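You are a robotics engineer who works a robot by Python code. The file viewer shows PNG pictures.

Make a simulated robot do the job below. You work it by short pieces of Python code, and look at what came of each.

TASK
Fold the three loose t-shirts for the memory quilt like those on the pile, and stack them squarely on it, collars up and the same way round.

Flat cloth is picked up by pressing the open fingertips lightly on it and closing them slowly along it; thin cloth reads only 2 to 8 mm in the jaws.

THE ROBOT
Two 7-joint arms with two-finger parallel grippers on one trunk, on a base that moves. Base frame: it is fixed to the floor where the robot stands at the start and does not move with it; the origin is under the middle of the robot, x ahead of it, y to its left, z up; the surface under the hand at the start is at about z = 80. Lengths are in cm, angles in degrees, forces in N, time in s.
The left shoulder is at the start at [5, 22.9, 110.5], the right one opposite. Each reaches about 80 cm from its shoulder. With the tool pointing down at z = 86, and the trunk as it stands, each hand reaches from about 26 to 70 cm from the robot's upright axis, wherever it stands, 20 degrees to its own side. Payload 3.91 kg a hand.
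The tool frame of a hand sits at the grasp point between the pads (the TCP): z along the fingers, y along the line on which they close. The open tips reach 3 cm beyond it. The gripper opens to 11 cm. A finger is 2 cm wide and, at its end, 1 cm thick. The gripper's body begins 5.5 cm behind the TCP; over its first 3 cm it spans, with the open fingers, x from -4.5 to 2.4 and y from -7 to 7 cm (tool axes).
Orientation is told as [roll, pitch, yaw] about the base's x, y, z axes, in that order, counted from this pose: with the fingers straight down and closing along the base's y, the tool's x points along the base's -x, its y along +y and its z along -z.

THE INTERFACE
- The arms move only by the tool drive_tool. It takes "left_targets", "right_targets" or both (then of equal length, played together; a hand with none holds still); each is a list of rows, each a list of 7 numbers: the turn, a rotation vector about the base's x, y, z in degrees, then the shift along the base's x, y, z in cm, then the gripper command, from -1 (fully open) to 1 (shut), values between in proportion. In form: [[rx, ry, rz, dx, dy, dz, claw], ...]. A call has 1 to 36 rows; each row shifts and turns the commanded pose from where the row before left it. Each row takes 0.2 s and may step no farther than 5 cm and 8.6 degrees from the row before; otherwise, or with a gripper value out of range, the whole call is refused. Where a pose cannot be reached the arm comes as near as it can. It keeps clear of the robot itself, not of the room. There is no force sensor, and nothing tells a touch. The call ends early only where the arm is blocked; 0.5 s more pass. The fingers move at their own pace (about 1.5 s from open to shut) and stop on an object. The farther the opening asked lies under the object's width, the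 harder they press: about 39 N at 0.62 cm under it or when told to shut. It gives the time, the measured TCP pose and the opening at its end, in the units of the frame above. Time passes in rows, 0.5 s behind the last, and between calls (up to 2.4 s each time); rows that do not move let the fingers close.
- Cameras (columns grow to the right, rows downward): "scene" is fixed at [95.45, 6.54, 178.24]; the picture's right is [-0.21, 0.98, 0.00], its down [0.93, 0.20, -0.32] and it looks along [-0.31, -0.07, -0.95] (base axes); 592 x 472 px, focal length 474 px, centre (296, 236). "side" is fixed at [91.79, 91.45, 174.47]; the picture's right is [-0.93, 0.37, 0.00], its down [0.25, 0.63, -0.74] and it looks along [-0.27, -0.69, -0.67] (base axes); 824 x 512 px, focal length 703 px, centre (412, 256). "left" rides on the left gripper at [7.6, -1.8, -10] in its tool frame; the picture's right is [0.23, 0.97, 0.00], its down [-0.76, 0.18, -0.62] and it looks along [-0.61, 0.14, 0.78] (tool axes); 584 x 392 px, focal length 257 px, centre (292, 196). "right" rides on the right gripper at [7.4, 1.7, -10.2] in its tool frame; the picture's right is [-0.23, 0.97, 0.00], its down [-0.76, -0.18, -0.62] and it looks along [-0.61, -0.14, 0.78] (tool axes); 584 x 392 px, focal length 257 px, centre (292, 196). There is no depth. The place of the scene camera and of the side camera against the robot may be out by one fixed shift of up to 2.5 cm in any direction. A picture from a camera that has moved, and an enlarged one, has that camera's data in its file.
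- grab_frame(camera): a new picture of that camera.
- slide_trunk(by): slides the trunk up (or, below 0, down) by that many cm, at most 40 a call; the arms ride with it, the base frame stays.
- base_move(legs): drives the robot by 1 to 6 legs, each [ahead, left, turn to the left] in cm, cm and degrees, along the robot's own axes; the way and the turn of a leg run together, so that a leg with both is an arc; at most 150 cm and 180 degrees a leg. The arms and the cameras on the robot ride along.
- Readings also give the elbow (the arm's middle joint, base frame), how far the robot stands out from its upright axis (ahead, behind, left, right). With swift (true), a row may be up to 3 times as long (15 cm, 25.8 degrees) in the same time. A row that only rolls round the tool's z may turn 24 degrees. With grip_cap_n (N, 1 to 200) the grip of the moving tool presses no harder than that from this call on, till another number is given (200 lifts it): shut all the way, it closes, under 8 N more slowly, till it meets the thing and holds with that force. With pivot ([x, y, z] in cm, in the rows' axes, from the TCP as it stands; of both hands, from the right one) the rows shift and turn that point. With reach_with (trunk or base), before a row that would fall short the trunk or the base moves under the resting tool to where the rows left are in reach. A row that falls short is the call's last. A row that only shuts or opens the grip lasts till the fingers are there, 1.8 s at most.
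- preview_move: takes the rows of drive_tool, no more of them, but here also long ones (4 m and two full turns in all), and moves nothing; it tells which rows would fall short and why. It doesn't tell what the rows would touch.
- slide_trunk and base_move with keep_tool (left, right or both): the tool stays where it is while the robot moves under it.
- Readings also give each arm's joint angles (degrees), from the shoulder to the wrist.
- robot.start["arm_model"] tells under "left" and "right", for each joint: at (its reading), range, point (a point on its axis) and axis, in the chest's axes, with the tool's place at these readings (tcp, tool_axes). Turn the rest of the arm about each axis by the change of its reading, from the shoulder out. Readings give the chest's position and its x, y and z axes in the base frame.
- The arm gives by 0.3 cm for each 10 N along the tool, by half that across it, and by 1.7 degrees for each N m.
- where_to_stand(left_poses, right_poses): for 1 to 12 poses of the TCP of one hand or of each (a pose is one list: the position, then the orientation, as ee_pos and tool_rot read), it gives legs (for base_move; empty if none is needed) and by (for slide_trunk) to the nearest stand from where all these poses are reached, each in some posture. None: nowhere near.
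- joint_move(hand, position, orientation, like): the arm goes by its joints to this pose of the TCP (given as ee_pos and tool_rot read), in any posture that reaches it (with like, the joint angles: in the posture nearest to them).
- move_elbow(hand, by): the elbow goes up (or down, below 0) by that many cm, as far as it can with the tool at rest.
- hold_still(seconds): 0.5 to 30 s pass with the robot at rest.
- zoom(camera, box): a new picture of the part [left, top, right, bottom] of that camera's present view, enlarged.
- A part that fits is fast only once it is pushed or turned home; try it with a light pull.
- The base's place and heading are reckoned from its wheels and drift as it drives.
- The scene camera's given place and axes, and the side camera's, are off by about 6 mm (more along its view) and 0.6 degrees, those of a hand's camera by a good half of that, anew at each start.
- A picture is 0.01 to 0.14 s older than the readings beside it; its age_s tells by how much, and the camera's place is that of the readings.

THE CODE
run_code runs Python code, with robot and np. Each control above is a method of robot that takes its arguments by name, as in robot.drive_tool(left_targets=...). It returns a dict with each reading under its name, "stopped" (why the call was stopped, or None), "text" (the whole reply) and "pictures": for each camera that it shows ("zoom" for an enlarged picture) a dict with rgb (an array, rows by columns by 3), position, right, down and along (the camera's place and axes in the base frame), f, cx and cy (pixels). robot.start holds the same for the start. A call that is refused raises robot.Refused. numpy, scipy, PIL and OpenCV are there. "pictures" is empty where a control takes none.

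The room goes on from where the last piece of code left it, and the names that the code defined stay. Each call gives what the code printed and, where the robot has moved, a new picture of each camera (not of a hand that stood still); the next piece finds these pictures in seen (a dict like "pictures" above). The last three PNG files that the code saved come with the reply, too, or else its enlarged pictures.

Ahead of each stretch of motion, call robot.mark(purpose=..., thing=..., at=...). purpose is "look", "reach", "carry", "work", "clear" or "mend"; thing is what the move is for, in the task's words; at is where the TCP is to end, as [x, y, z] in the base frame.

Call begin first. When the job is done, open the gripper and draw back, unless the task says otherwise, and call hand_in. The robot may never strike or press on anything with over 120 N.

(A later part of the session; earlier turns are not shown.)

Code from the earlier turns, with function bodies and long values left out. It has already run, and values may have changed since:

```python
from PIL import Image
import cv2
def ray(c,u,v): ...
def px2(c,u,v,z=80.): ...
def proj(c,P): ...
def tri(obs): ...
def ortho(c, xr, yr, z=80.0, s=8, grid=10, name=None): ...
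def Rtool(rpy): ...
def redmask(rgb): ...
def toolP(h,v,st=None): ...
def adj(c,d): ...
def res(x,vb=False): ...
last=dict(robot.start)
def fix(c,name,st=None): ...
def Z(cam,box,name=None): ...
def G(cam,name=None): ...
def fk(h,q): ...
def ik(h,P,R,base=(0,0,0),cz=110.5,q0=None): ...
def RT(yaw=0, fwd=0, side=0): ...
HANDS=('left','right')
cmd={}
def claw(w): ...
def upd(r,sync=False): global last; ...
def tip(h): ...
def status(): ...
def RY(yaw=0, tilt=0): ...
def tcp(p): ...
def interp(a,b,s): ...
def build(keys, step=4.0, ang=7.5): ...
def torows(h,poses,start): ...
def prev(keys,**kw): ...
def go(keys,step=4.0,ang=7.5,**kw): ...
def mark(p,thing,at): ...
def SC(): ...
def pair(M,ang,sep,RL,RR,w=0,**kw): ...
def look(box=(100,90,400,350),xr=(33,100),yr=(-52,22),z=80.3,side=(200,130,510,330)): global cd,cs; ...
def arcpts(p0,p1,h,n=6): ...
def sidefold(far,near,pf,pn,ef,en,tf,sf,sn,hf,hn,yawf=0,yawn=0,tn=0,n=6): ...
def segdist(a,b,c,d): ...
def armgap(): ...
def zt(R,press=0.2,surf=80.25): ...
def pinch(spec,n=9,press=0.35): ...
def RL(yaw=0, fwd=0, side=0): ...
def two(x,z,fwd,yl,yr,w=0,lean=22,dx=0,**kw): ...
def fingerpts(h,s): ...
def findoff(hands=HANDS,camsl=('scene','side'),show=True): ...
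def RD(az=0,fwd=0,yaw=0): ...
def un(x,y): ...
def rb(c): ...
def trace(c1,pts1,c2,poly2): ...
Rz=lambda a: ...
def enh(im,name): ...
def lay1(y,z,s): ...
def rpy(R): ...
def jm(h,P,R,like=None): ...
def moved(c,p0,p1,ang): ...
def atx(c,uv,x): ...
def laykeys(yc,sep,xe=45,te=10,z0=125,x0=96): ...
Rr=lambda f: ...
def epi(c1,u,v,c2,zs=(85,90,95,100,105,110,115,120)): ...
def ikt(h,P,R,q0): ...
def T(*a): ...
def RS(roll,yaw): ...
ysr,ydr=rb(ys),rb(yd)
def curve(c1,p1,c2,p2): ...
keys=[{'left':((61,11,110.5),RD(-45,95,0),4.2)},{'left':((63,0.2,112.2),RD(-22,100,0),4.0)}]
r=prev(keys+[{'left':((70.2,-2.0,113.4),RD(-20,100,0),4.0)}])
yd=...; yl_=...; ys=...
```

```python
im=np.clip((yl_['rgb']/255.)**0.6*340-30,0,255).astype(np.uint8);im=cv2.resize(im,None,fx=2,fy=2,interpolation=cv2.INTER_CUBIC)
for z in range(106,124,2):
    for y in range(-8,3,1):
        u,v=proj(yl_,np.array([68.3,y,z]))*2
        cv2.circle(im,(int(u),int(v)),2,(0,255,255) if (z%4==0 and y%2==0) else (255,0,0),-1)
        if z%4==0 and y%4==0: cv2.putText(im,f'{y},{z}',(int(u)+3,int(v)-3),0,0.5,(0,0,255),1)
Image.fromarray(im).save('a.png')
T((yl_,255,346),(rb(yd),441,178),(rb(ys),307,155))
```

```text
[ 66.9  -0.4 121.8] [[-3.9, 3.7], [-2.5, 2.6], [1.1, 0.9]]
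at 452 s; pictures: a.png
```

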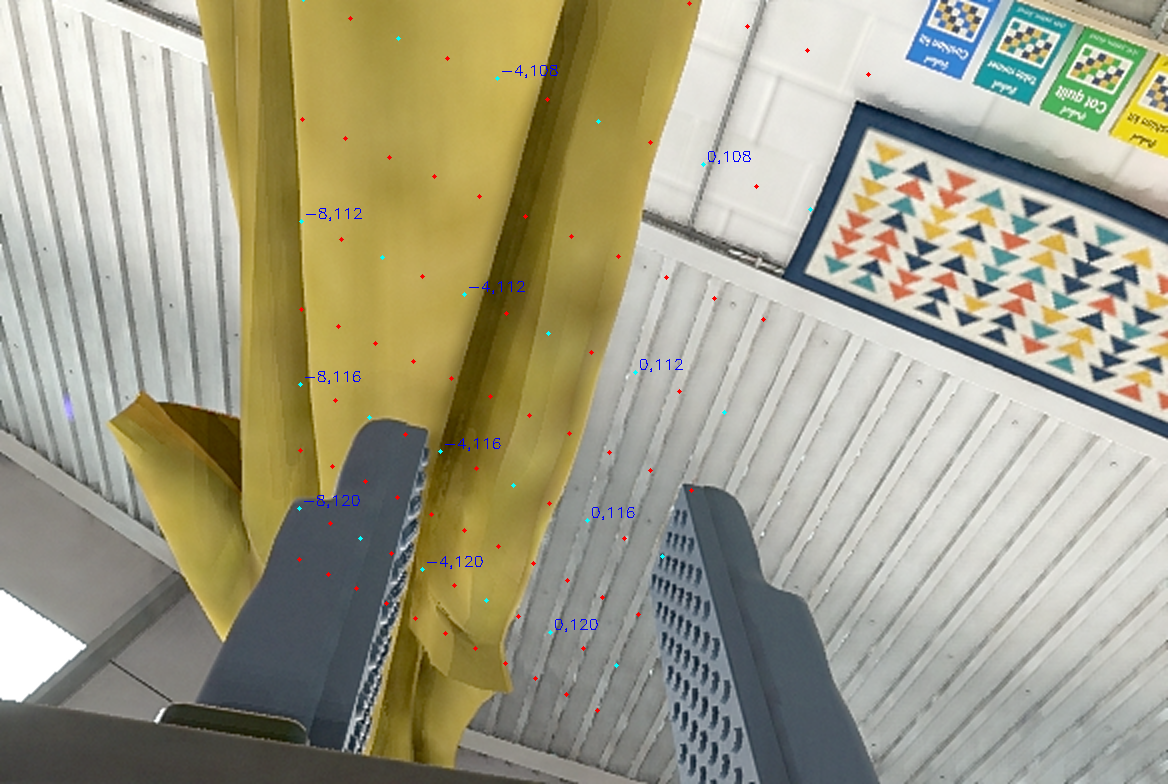

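```python
Rl=RD(-16,100,0)
go([{'left':((66,-0.6,112.6),Rl,3.3),'n':2},{'left':((70.5,-1.9,113.4),Rl,3.3),'n':4},{'left':((70.6,-1.95,113.4),Rl,0),'n':6},{'left':(None,None,0),'n':1}]);status()
yl_=Z('left',[130,0,470,230],'c.png');yd=Z('side',[240,0,420,230],'b.png')
```

```text
left tip [ 70.58  -2.   113.39] cmd [ 70.6   -1.95 113.4 ] rot [-179.9, -79.5, 163.7] w 0.24 q [25.7, 9.2, -62.1, 115.7, 125.5, 56.4, -115.4] elbow [41.07, 30.07, 97.42]
right tip [ 69.94  -7.99 136.9 ] cmd [ 70.  -8. 137.] rot [26.1, 31.7, -75.2] w 0.19 q [145.2, 42.9, -114.5, 88.8, -38.7, 68.4, -54.7] elbow [41.41, -38.35, 144.2]
t 456.8 base [21.94, 3.86, 0.1] chest [21.93, 3.91, 124.83]
at 457 s; pictures: scene, left, side, c.png, b.png
```

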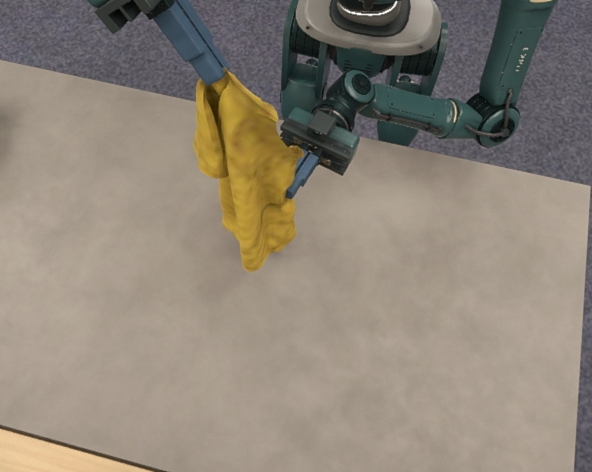

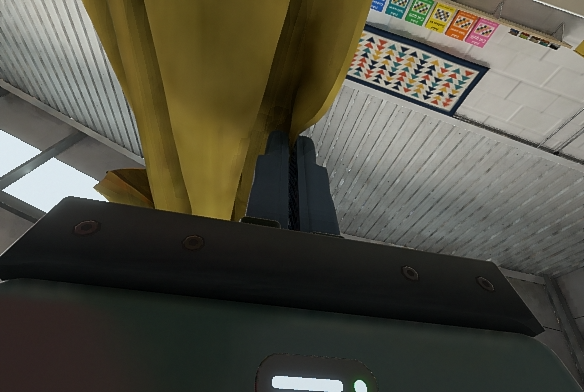

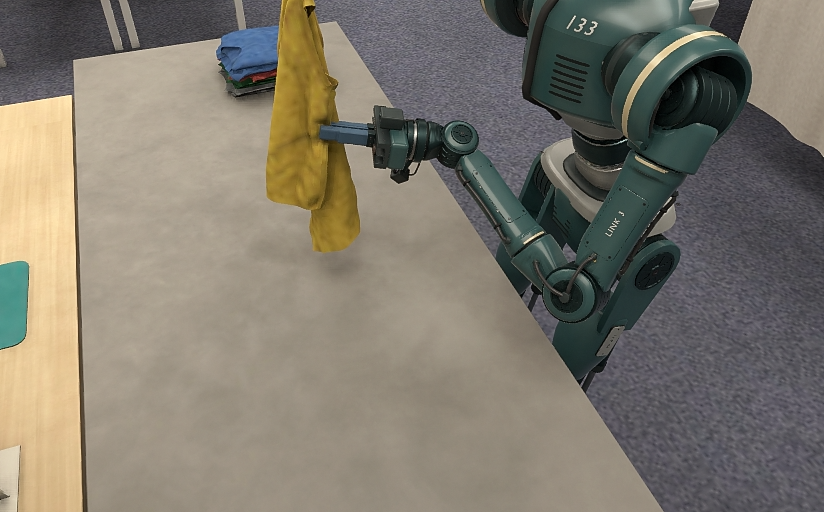

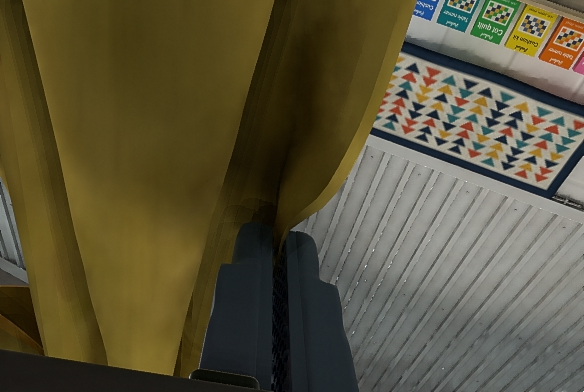

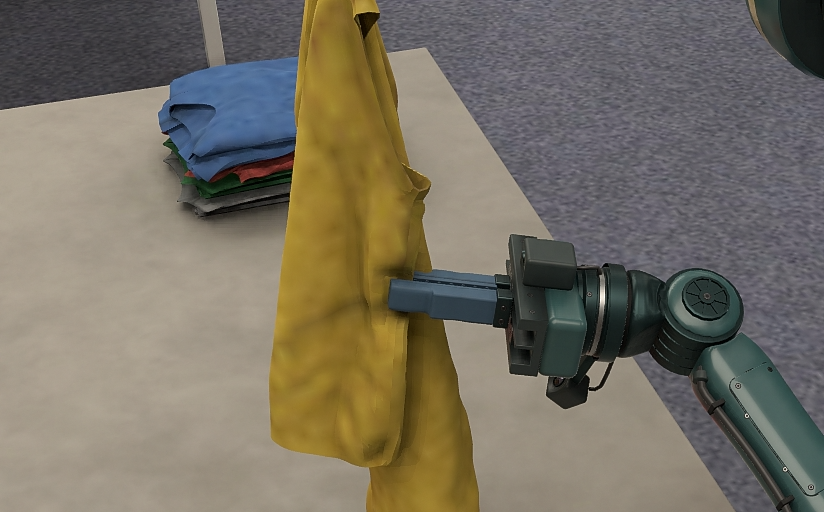

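```python
mark('work','yellow t-shirt',(76,-9,133))
keys=[{'left':((70.8,4.5,116),RD(-50,92,0),0),'right':((70.5,-8,136),RL(-90,24,35),0)},
{'left':((73,11.5,122),RD(-68,68,0),0),'right':((73,-8.3,134),RL(-90,32,36),0)},
{'left':((78,16,131),RL(-90,42,-28),0),'right':((78,-8.2,131),RL(-90,42,38),0)}]
r=prev(keys)
if 'every row' in r['text']:
    go(keys);status()
    ys=Z('scene',[150,120,480,350],'a.png');yd=Z('side',[170,0,430,330],'b.png')
```

```text
17 rows: every row is in reach
left tip [ 77.86  16.06 131.04] cmd [ 78.  16. 131.] rot [45.6, -20.9, -109.8] w 0.24 q [141.9, 42.0, -122.8, 97.1, 120.3, -43.1, -53.8] elbow [42.45, 46.41, 143.34]
right tip [ 77.8  -8.2 130.8] cmd [ 78.   -8.2 131. ] rot [48.7, 26.8, -62.9] w 0.2 q [135.7, 47.6, -117.4, 96.4, -53.0, 41.9, -64.8] elbow [42.88, -40.47, 140.18]
t 461.1 base [21.94, 3.86, 0.1] chest [21.91, 3.9, 124.88]
at 461 s; pictures: scene, right, left, side, a.png, b.png
```

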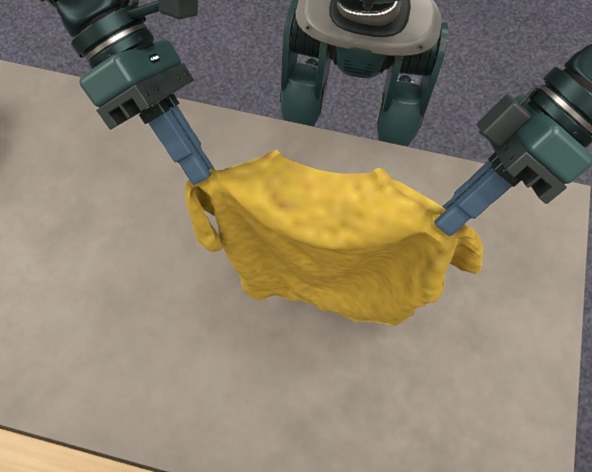

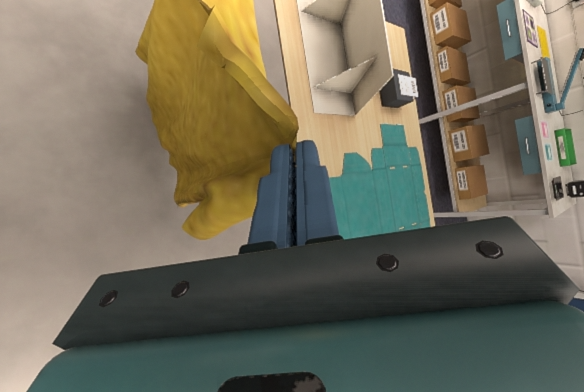

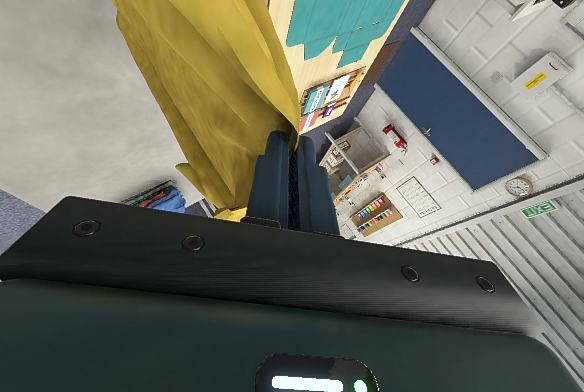

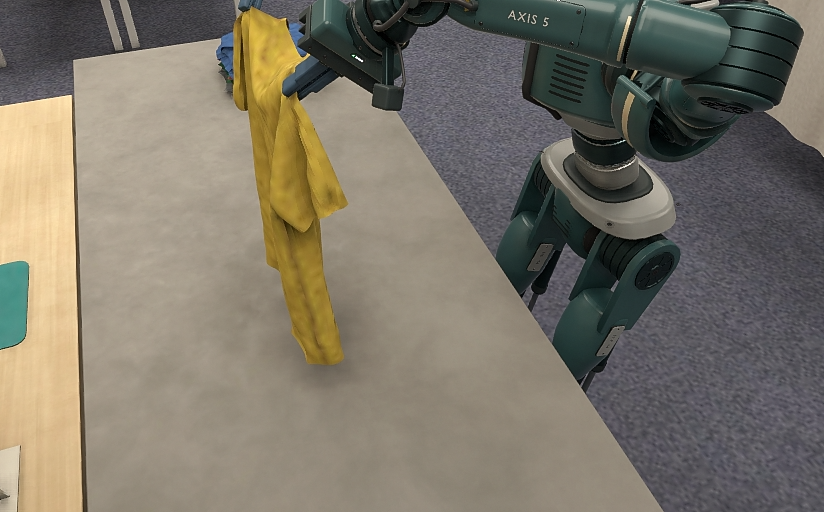

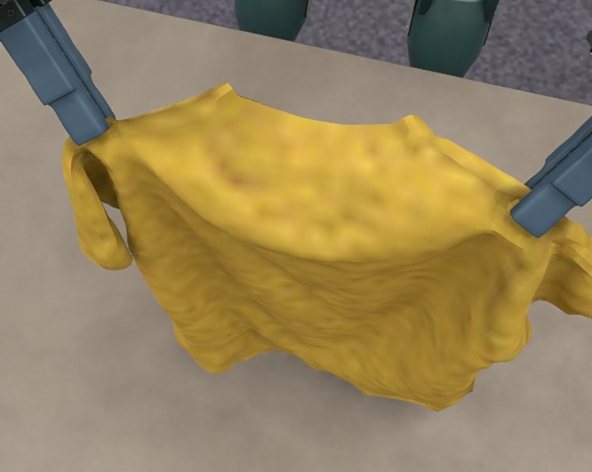

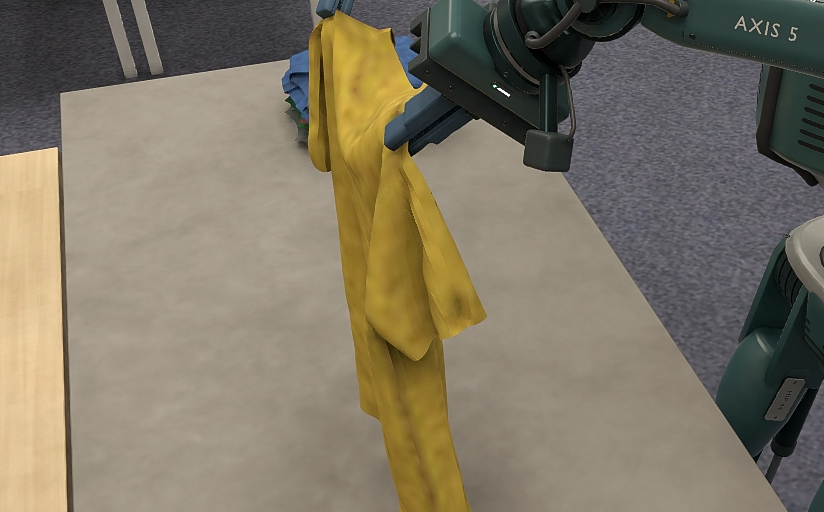

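```python
yc=4.0;sep=25.2
def lk(x,z,f,l=-26,r_=34,s=sep,**kw): return {'left':((x,yc+s/2,z),RL(-90,f,l),0),'right':((x,yc-s/2,z),RL(-90,f,r_),0),**kw}
mark('work','yellow t-shirt',(44.3,-8.6,84))
keys=[lk(88,129.5,52),lk(95,125.5,60),lk(90.5,120,60),lk(71,102,48),lk(56,89,28),lk(49,84,15)]
r=prev(keys+[lk(44.3,81.6,10)])
if 'every row' in r['text']:
    go(keys);status()
    look(box=(190,90,470,380),xr=(33,102),yr=(-28,36),side=(200,170,560,420))
```

```text
25 rows: every row is in reach
left tip [48.94 16.7  84.11] cmd [49.  16.6 84. ] rot [16.4, -25.7, -97.1] w 0.24 q [69.7, 59.0, -125.7, 133.6, 19.0, -38.2, 11.4] elbow [42.84, 52.78, 117.94]
right tip [48.95 -8.58 83.88] cmd [49.  -8.6 84. ] rot [17.4, 32.1, -80.0] w 0.2 q [85.1, 53.1, -146.8, 130.5, -4.3, -24.6, -141.0] elbow [46.6, -42.92, 121.68]
t 466.8 base [21.94, 3.87, 0.1] chest [21.94, 3.91, 125.07]
at 467 s; pictures: scene, right, left, side, a.png, b.png
```

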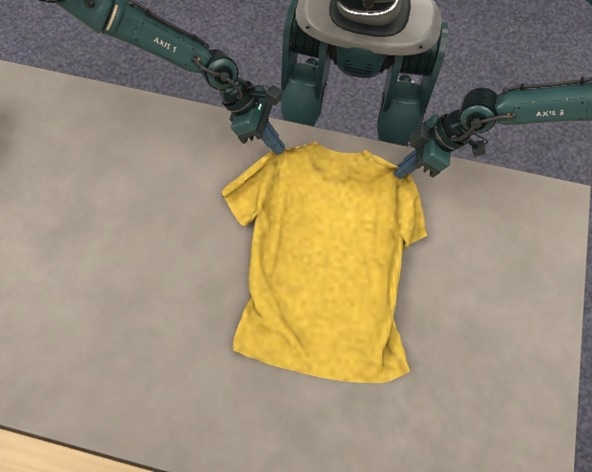

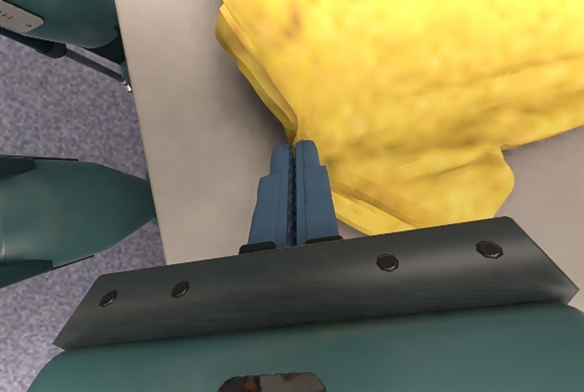

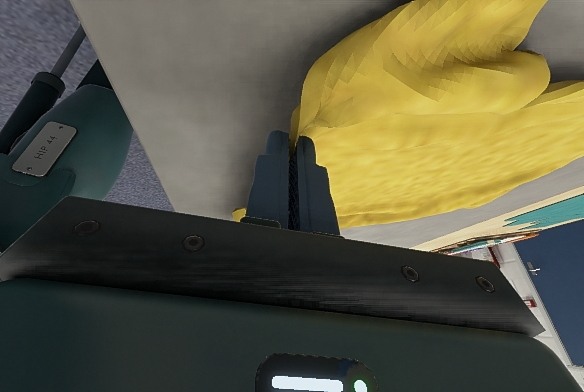

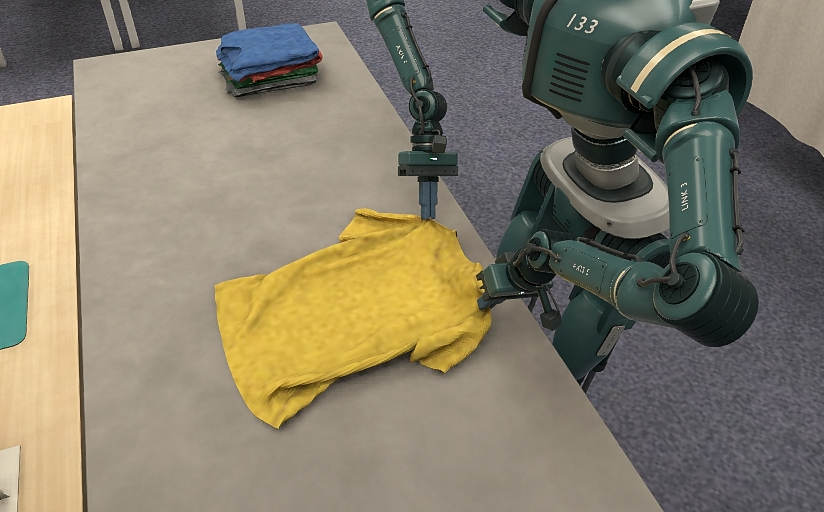

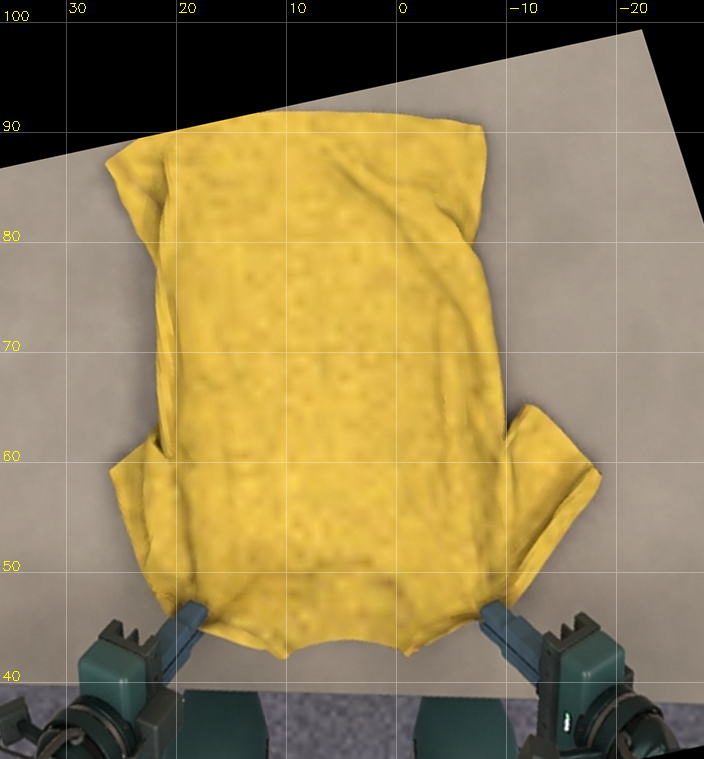

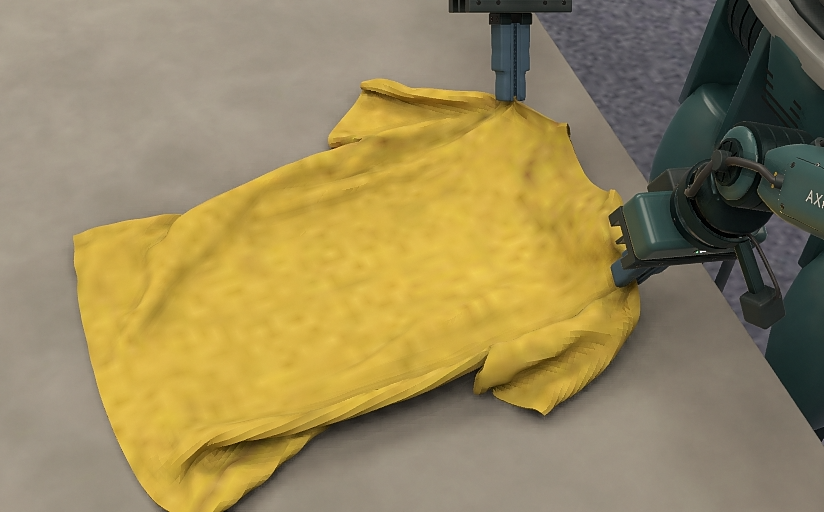

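```python
yc=6.8
keys=[lk(46,82.4,12,l=-20,r_=26),lk(44.2,81.5,8,l=-16,r_=20)]
def lk2(x,z,f,l,r_,s,w,**kw):
    k=lk(x,z,f,l,r_,s,**kw)
    for h in HANDS:k[h]=(k[h][0],k[h][1],w)
    return k
keys2=[lk2(43.6,81.7,5,-15,18,25.4,3,n=3),lk2(41,82,3,-14,16,27,3,n=2),lk2(43,90,5,-14,14,32,3.5)]
r=prev(keys+keys2,step=2.5)
if 'every row' in r['text']:
    go(keys,step=2.0);mark('clear','yellow t-shirt',(43,-9,93));go(keys2);status()
    look(box=(190,90,470,400),xr=(33,102),yr=(-28,36),side=(200,170,560,440))
```

```text
12 rows: left hand would fall short: row 10, 11, 12 (row 10: joint 4 at its end (1 is at the shoulder); short by 0.8 cm and 0.0 degrees; the last pose is in reach with the trunk moved by -35.0 cm; with reach_with the robot looks for a place from which the rows are in reach)
right hand would fall short: row 11, 12 (row 11: joint 4 at its end (1 is at the shoulder); short by 1.9 cm and 1.0 degrees; the last pose is in reach with the trunk moved by -35.0 cm; with reach_with the robot looks for a place from which the rows are in reach)
at 467 s; pictures: scene, side
```

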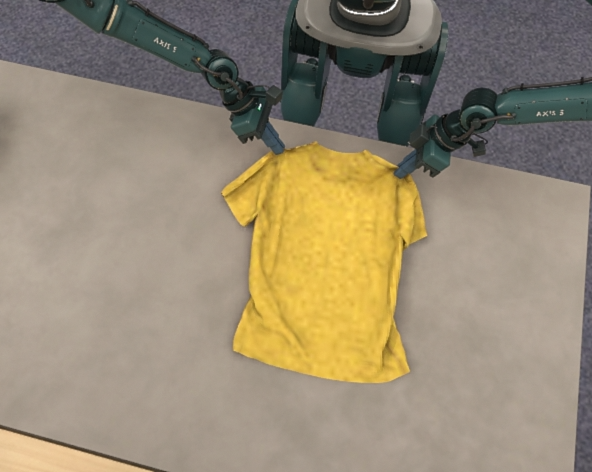

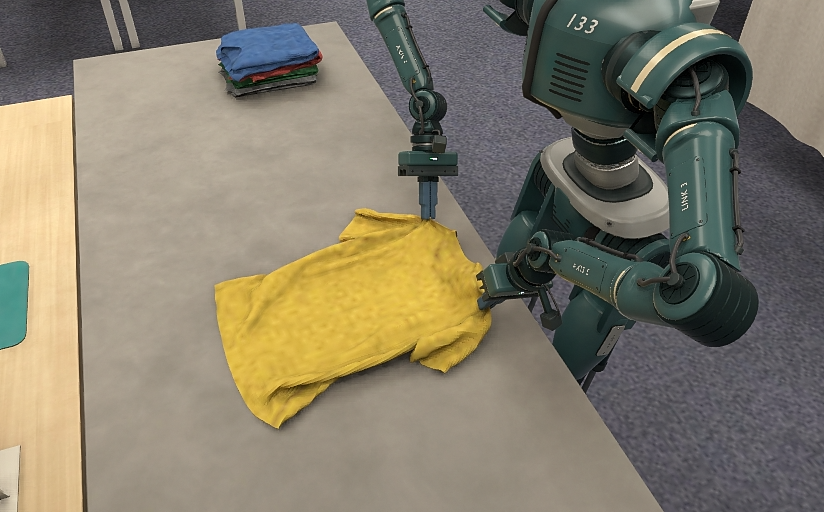

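```python
keys2=[lk2(43.6,81.7,3,-15,18,25.4,3,n=3),lk2(41.5,82,-4,-14,16,27,3,n=2),lk2(44,86,-8,-12,14,30,3.5,n=2),lk2(54,93,-4,-8,12,46,4.2)]
r=prev(keys+keys2,step=2.5)
if 'every row' in r['text']:
    go(keys,step=2.0);mark('clear','yellow t-shirt',(54,-16,96));go(keys2);status()
    look(box=(190,90,470,400),xr=(33,102),yr=(-28,36),side=(200,170,560,440))
```

```text
17 rows: right hand would fall short: row 13, 14, 15, 16, 17 (row 13: joint 3, 7 at its end (1 is at the shoulder); short by 1.2 cm and 0.0 degrees; another posture of the arm reaches the last pose; with reach_with the robot looks for a place from which the rows are in reach)
at 467 s; pictures: scene, side
```

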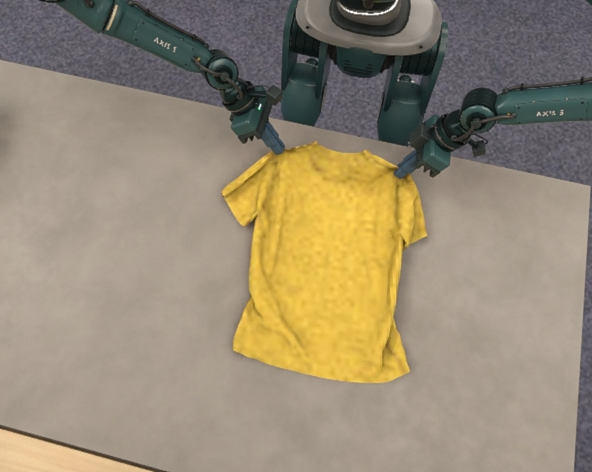

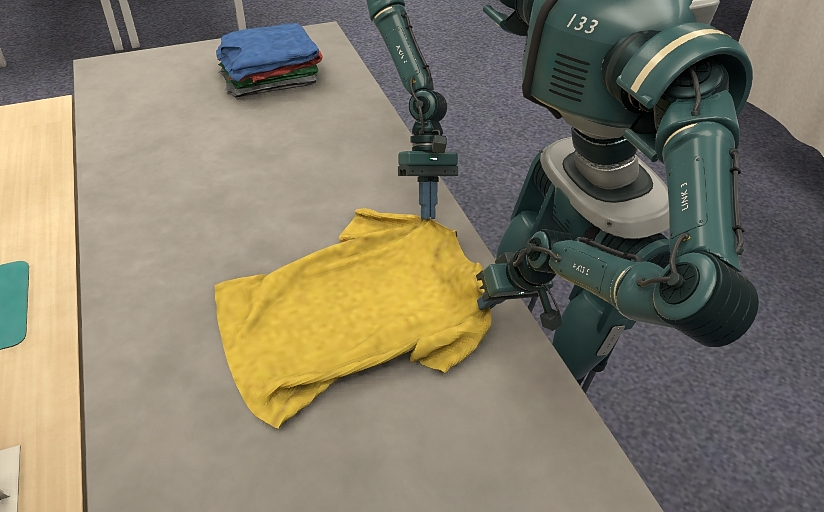

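```python
def rk(x,y,z,f,l,w): return ((x,y,z),RL(-90,f,l),w)
for ln in (40,46,52):
  keys=[{'left':rk(46,19.4,82.4,12,-20,0),'right':rk(46,-5.8,82.6,8,ln-4,0)},{'left':rk(44.2,19.4,81.5,8,-16,0),'right':rk(44.2,-5.8,81.8,0,ln,0)}]
  keys2=[{'left':rk(43.6,19.5,81.7,3,-15,3),'right':rk(43.6,-6,82.1,-6,ln,3),'n':3},{'left':rk(41.5,20.3,82,-4,-14,3),'right':rk(41.5,-7,82.6,-14,ln-2,3),'n':2},
       {'left':rk(44,22,86,-8,-12,3.5),'right':rk(44,-9,87,-22,ln-12,3.5)},{'left':rk(56,30,94,-4,-8,4.2),'right':rk(54,-16,93,-8,14,4.2)}]
  r=prev(keys+keys2,step=2.5)
```

```text
19 rows: right hand would fall short: row 9, 10, 11, 12, 13, 14, 15, 16, 17, 18, 19 (row 9: joint 3, 7 at its end (1 is at the shoulder); short by 0.9 cm and 4.0 degrees; another posture of the arm reaches the last pose; with reach_with the robot looks for a place from which the rows are in reach)
19 rows: every row is in reach
20 rows: every row is in reach
at 467 s; pictures: scene, side
```

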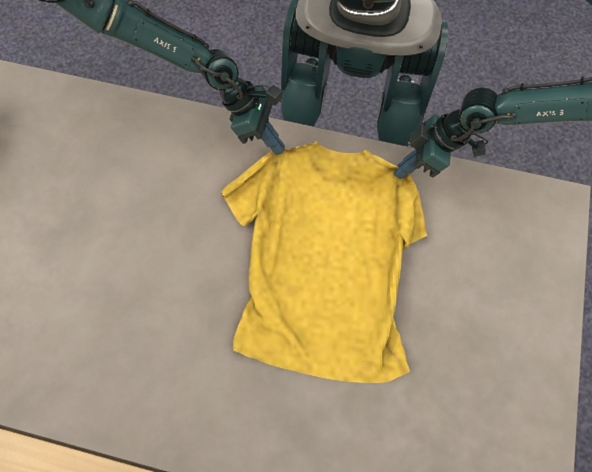

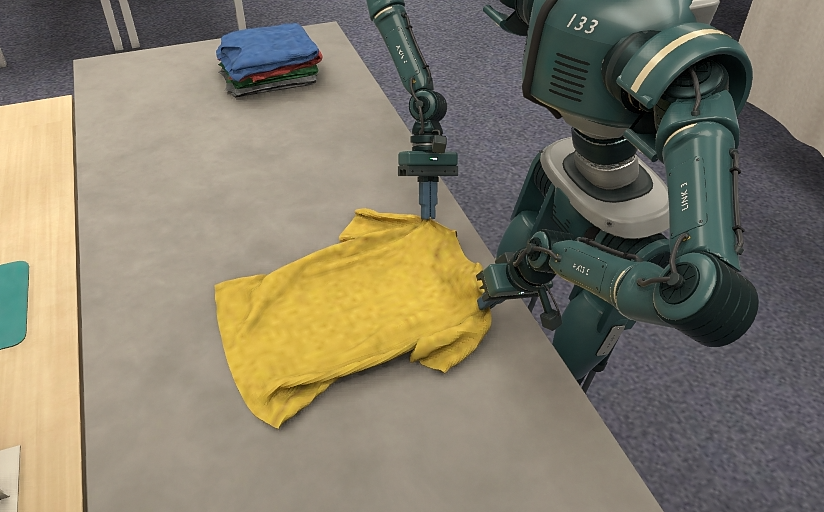

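```python
ln=49
keys=[{'left':rk(46,19.4,82.4,12,-20,0),'right':rk(46,-5.8,82.6,8,ln-4,0)},{'left':rk(44.2,19.4,81.5,8,-16,0),'right':rk(44.2,-5.8,81.8,0,ln,0)}]
keys2=[{'left':rk(43.6,19.5,81.7,3,-15,3),'right':rk(43.6,-6,82.1,-6,ln,3),'n':3},{'left':rk(41.5,20.3,82,-4,-14,3),'right':rk(41.5,-7,82.6,-14,ln-2,3),'n':2},
       {'left':rk(44,22,86,-8,-12,3.5),'right':rk(44,-9,87,-22,ln-12,3.5)},{'left':rk(56,32,94,-4,-8,4.2),'right':rk(52,-18,93,-8,14,4.2)}]
r=prev(keys+keys2,step=2.5)
if 'every row' in r['text']:
    go(keys,step=2.5);mark('clear','yellow t-shirt',(52,-19,96));go(keys2,step=3.5);status()
    look(box=(190,90,470,400),xr=(33,102),yr=(-28,36),side=(200,170,560,440))
```

```text
19 rows: every row is in reach
left tip [56.01 32.08 94.09] cmd [56. 32. 94.] rot [-4.2, -8.8, -89.0] w 4.2 q [99.2, 72.6, -118.8, 122.1, 90.8, -67.7, -42.4] elbow [37.77, 56.04, 125.83]
right tip [ 51.93 -18.01  92.81] cmd [ 52. -18.  93.] rot [-8.4, 13.5, -92.1] w 4.18 q [100.2, 66.9, -125.2, 128.2, -87.9, 59.7, -33.1] elbow [40.48, -46.78, 125.95]
t 472.0 base [21.94, 3.86, 0.1] chest [22.0, 3.91, 124.73]
at 472 s; pictures: scene, right, left, side, a.png, b.png
```

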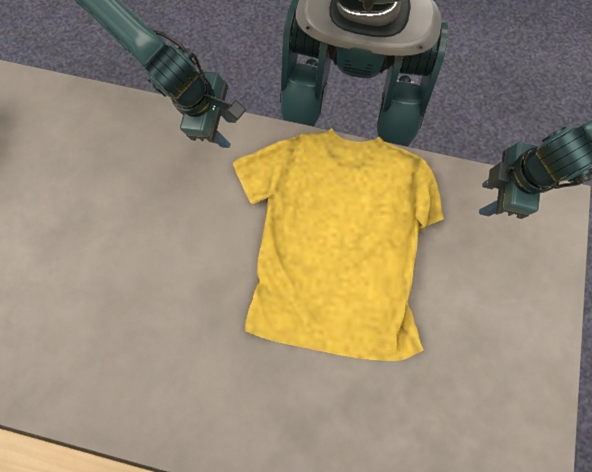

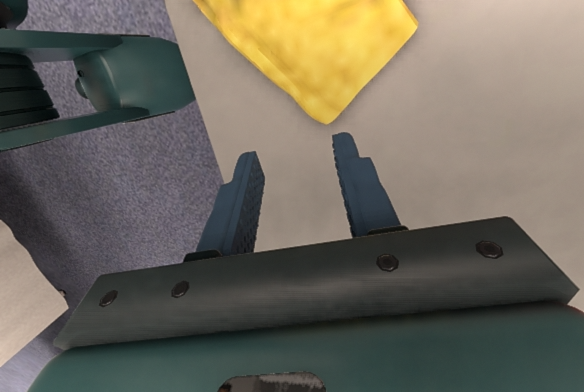

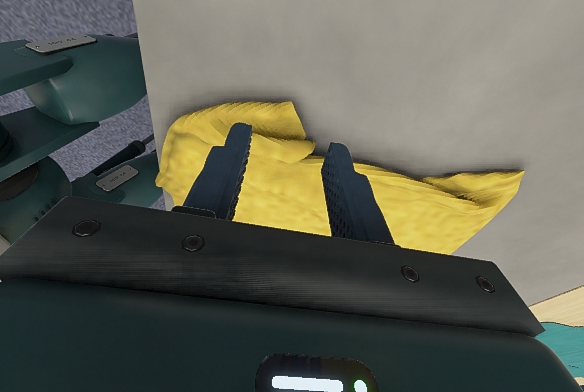

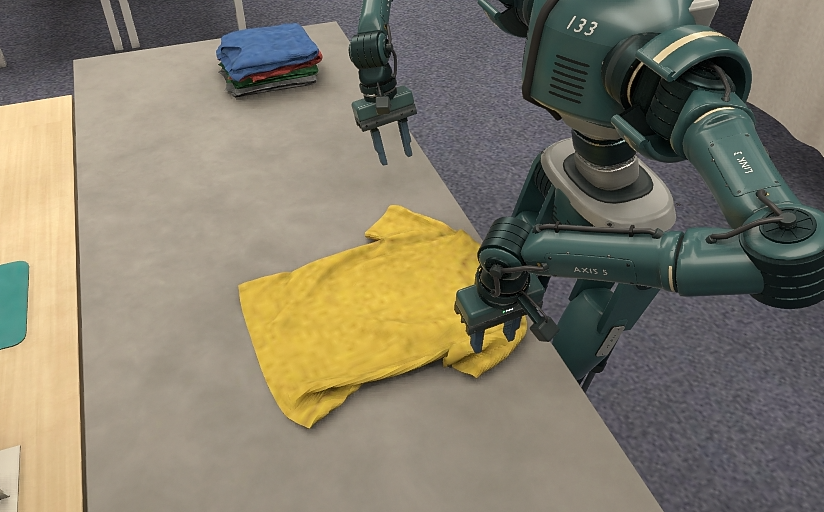

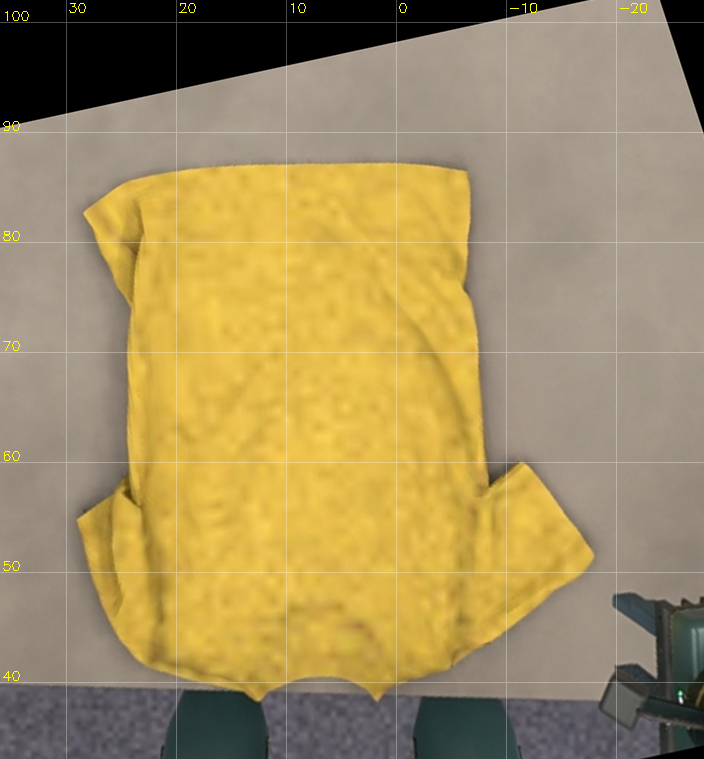

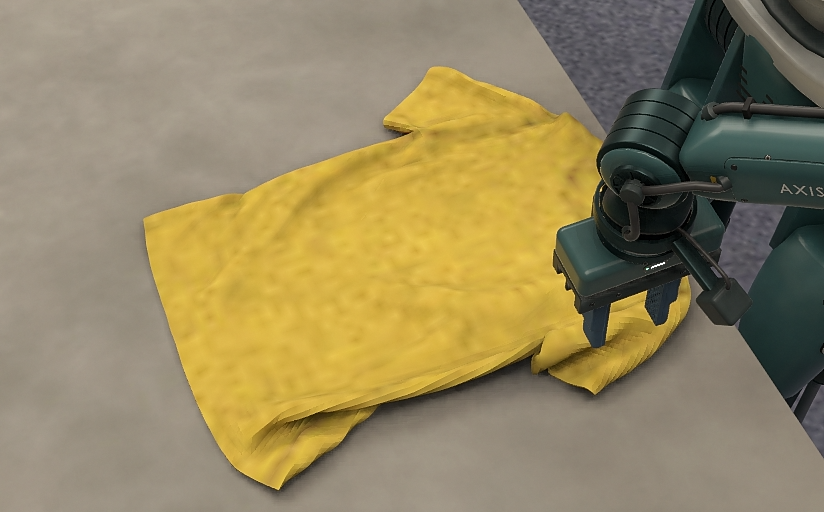

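```python
mark('reach','yellow t-shirt',(85,-4.5,84))
r=robot.base_move(legs=[[0,-7.5,0]]);upd(r,True)
o=findoff(hands=('right',));print(o,last['robot x, y, heading'])
keys=[{'left':((57,6,93),RT(-45,2,-8),4.2),'right':((70,-19,93),RT(-45,14,8),4.2)},
{'left':((54,-9,88),RT(-10,0,-6),4.2),'right':((81,-8,87),RT(-8,27,2),4.2)},
{'left':((53,-15,83.5),RT(0,0,-4),4.2),'right':((85.6,-4.5,83),RT(0,30,0),4.2)}]
r=prev(keys)
if 'every row' in r['text']:
    go(keys);status();print(armgap());look(box=(190,90,470,400),xr=(33,102),yr=(-28,36),side=(200,170,560,440))
```

```text
[ 1.1 -0.9  0. ] [21.8, -3.68, 0.1]
15 rows: every row is in reach
left tip [ 53.16 -14.88  83.34] cmd [ 53.  -15.   83.5] rot [-4.2, -0.1, 0.0] w 4.2 q [71.8, -4.2, -108.9, 89.4, 70.4, -69.2, 99.7] elbow [56.05, 14.9, 114.86]
right tip [85.67 -4.42 82.96] cmd [85.6 -4.5 83. ] rot [0.0, -30.0, 0.1] w 4.18 q [79.5, -3.5, -126.1, 48.8, -108.5, 42.3, -105.9] elbow [57.2, -22.96, 118.0]
t 477.7 base [21.8, -3.71, 0.1] chest [22.06, -3.7, 124.79]
12.7
at 478 s; pictures: scene, right, left, side, off.png, a.png, b.png
```

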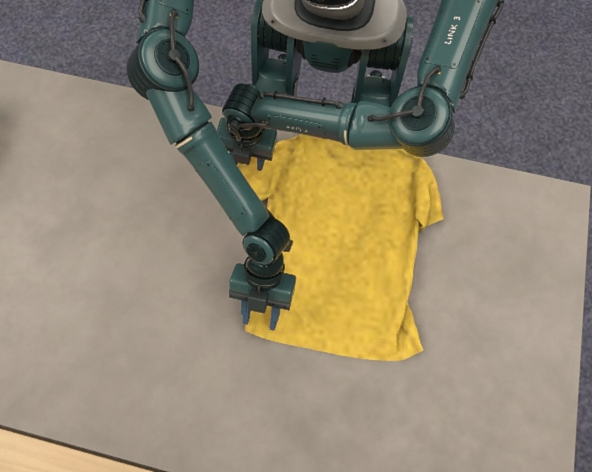

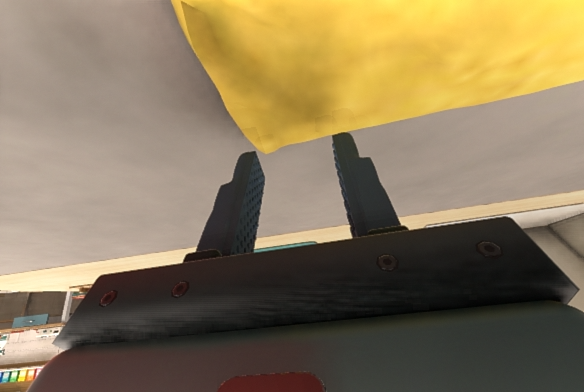

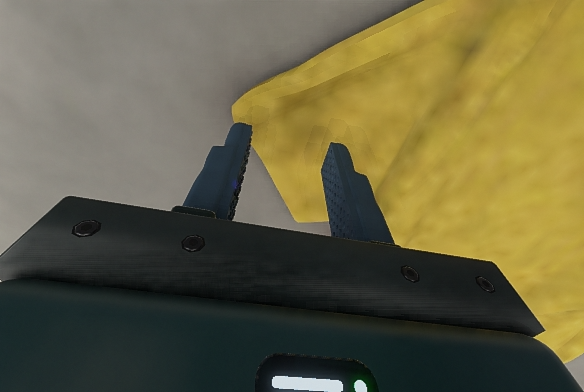

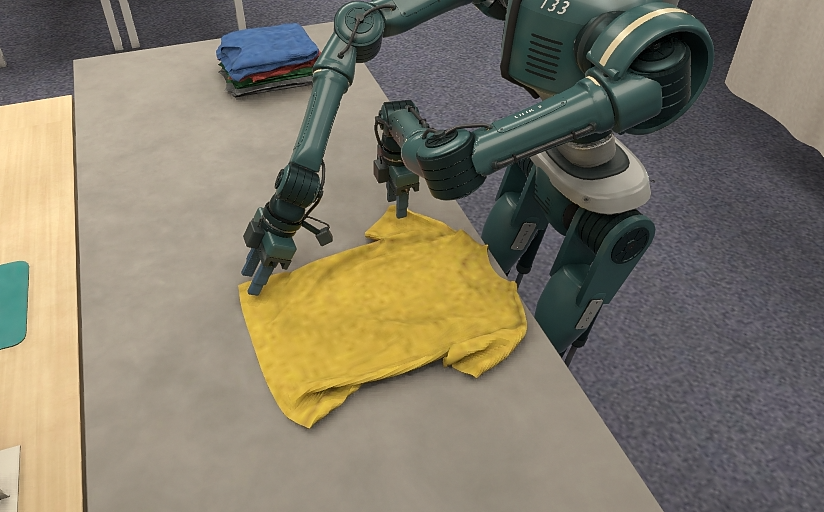

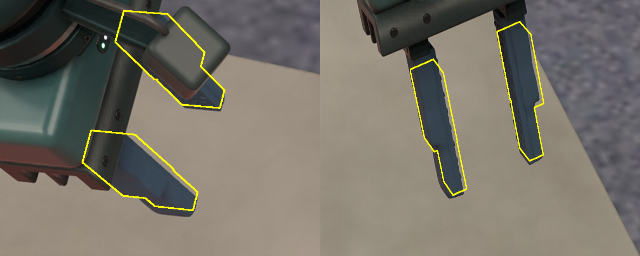

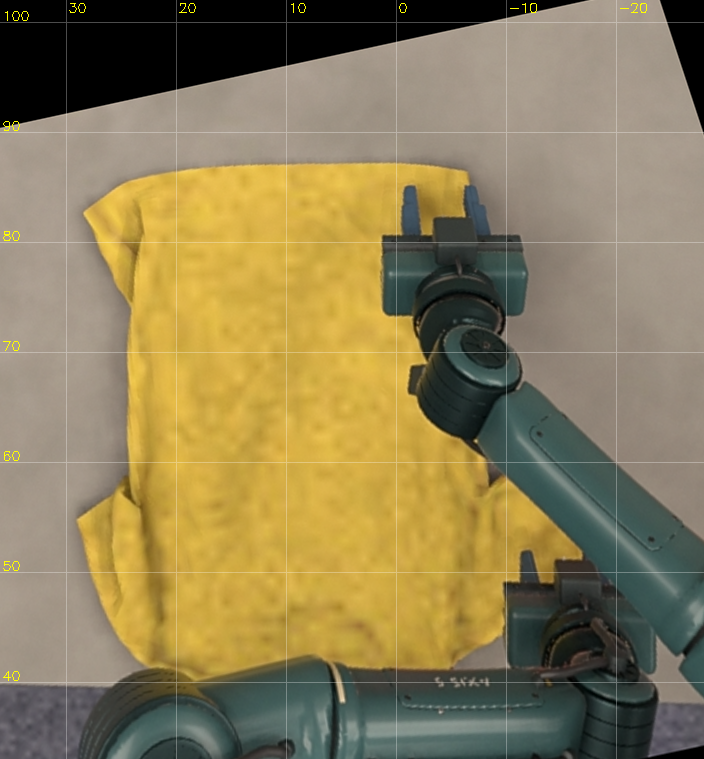

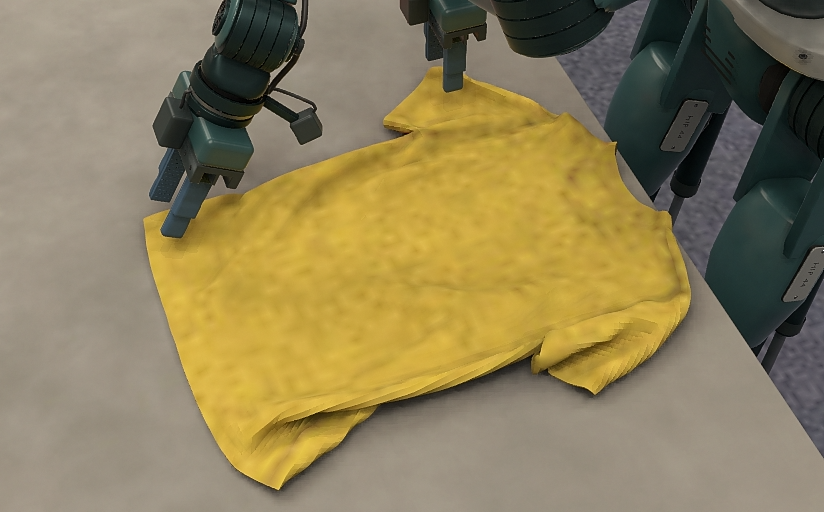

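```python
S=SC()
for z in (80.3,81):
    print(z,px2(S['right'],267,153,z).round(1),px2(S['right'],243,130,z).round(1),px2(S['right'],330,136,z).round(1),'L',px2(S['left'],232,110,z).round(1),px2(S['left'],297,222,z).round(1),px2(S['left'],350,38,z).round(1))
```

```text
80.3 [88.6 -7.  80.3] [85.5 -7.6 80.3] [88.1 -2.3 80.3] L [ 53.  -18.8  80.3] [ 61.3 -12.5  80.3] [ 47.5 -12.9  80.3]
81 [87.5 -6.7 81. ] [84.7 -7.3 81. ] [87.  -2.4 81. ] L [ 52.7 -18.6  81. ] [ 60.7 -12.6  81. ] [ 47.5 -13.   81. ]
at 478 s; pictures: none, as the robot has not moved
```

```python
OFF=np.array([1.1,-0.7,0])
pinch({'left':((53,-15.2),(0,1.0),80.25),'right':((86,-4.4),(0,1.0),80.2)},n=8)
print(last['left_gripper_width'],last['right_gripper_width'])
if min(last['left_gripper_width'],last['right_gripper_width'])>0.15:
    mark('work','yellow t-shirt',(52.5,8,85))
    keys=sidefold('right','left',cmd['right'][0],cmd['left'][0],(85.6,1.6,82.0),(53,6.6,83),31,-6,-44,2.2,7.8)
    r=prev(keys,step=3.0)
    if 'every row' in r['text']:
        go(keys,step=3.0);status();print(armgap());look(box=(190,90,470,400),xr=(33,102),yr=(-28,36),side=(200,170,560,440))
```

```text
0.21 0.37
12 rows: every row is in reach
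left tip [52.99  6.69 82.93] cmd [53.   6.6 83. ] rot [-43.9, -0.1, 0.1] w 0.21 q [64.8, 57.4, -114.2, 113.5, 98.0, -19.7, 33.3] elbow [43.36, 44.37, 116.18]
right tip [85.65  1.59 81.93] cmd [85.6  1.6 82. ] rot [-7.0, -31.1, 3.6] w 0.37 q [67.6, -23.3, -122.0, 15.1, -106.3, 48.0, -122.3] elbow [52.2, -12.57, 113.39]
t 483.0 base [21.8, -3.72, 0.1] chest [21.93, -3.68, 124.67]
25.2
at 483 s; pictures: scene, right, left, side, a.png, b.png
```

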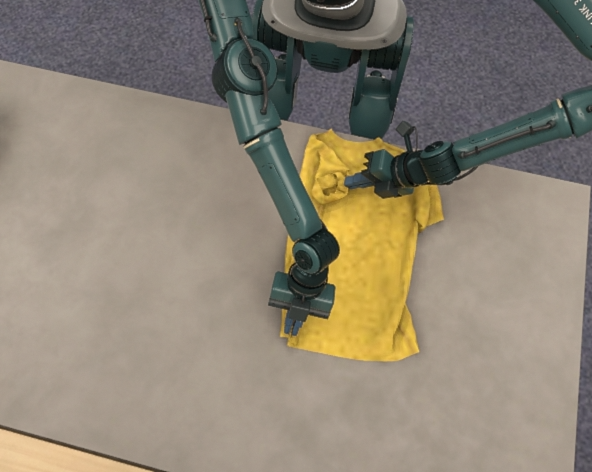

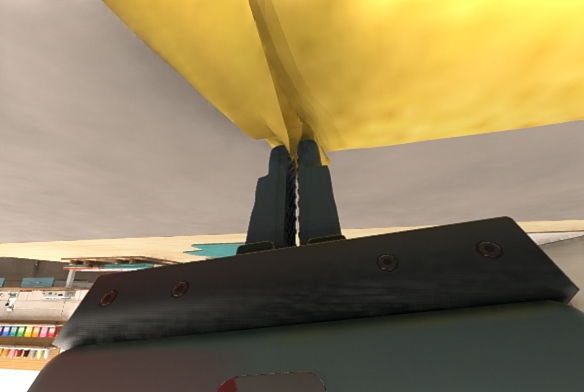

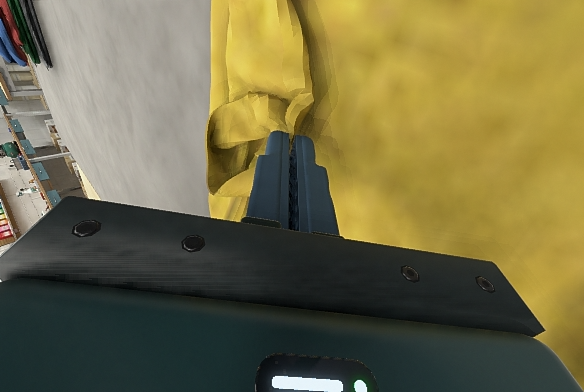

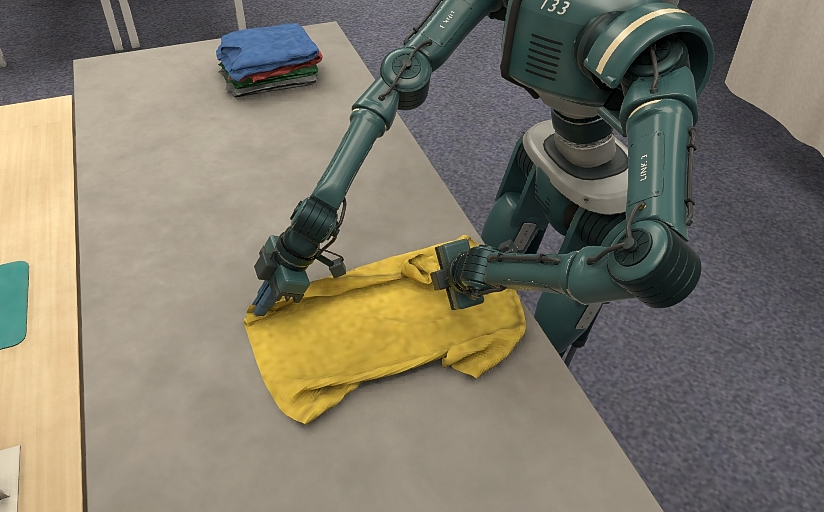

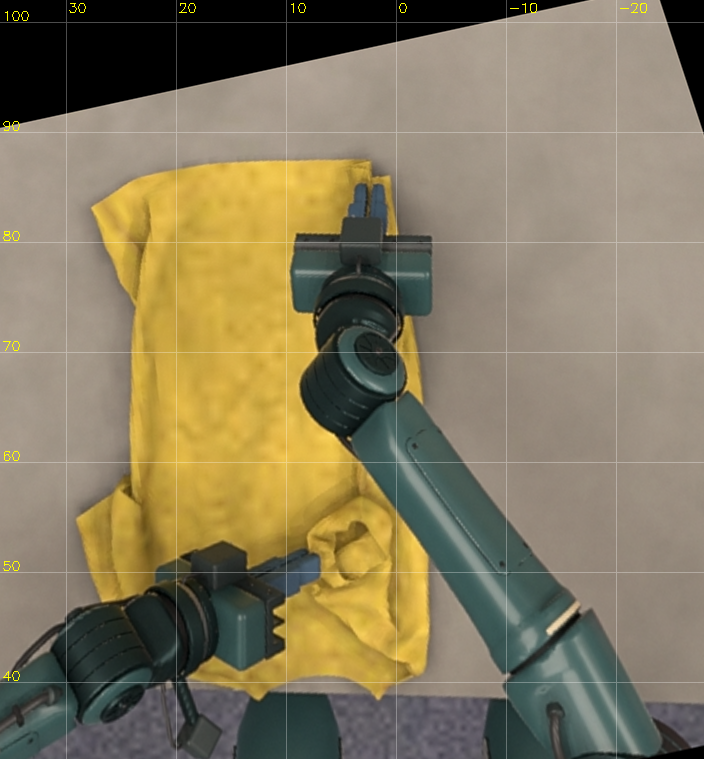

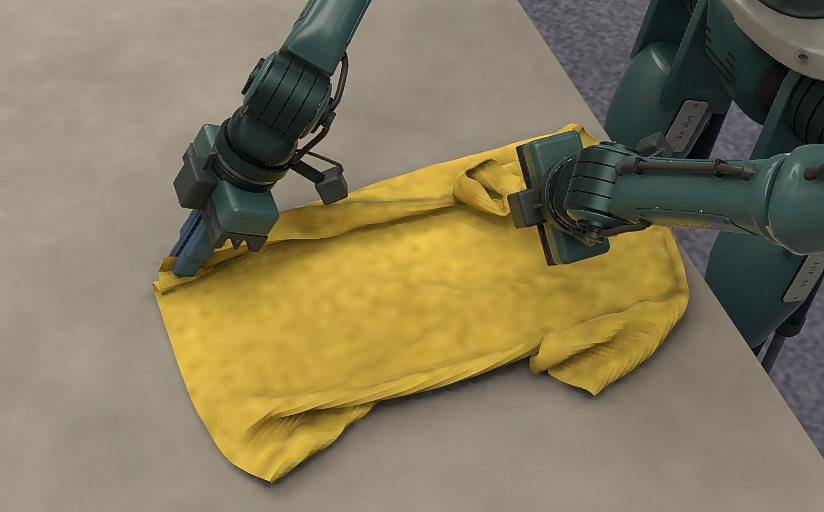

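```python
keys0=[{'left':((53,8.6,82.6),RT(0,0,-44),0),'right':((85.6,1.6,81.8),RT(0,31,-2),0),'n':2}]
keys=[{'right':((85.5,2.2,81.7),RT(0,31,2),3.5),'left':((53,9.6,82.5),RT(0,0,-38),3.5),'n':3},
{'right':((85.2,4,81.6),RT(0,31,8),3.5),'left':((53,12,82.0),RT(0,0,-28),3.5),'n':2},
{'right':((84.6,6,81.9),RT(0,31,15),3.5),'left':((53,15,82.2),RT(0,0,-22),3.5),'n':2},
{'right':((77,3,90),RT(-10,24,14),4.2),'left':((57,20,91),RT(0,8,-14),4.2)},
{'right':((60,-6,94),RT(-40,6,14),4.2),'left':((68,22,94),RT(0,20,-4),4.2)}]
r=prev(keys0+keys)
if 'every row' in r['text']:
    go(keys0);mark('clear','yellow t-shirt',(68,22,97));go(keys);status();look(box=(190,90,470,400),xr=(33,102),yr=(-28,36),side=(200,170,560,440))
```

```text
17 rows: every row is in reach
left tip [68.05 21.99 93.98] cmd [68. 22. 94.] rot [-4.3, -19.7, 1.4] w 4.24 q [92.9, 61.8, -114.1, 116.6, 64.3, -56.7, 64.2] elbow [42.95, 45.89, 125.24]
right tip [59.86 -5.95 94.06] cmd [60. -6. 94.] rot [14.8, 4.6, -40.2] w 4.21 q [91.3, 28.5, -110.5, 116.5, -105.1, 57.5, -47.1] elbow [55.09, -39.54, 125.19]
t 488.3 base [21.8, -3.72, 0.1] chest [21.88, -3.7, 124.92]
at 488 s; pictures: scene, right, left, side, a.png, b.png
```

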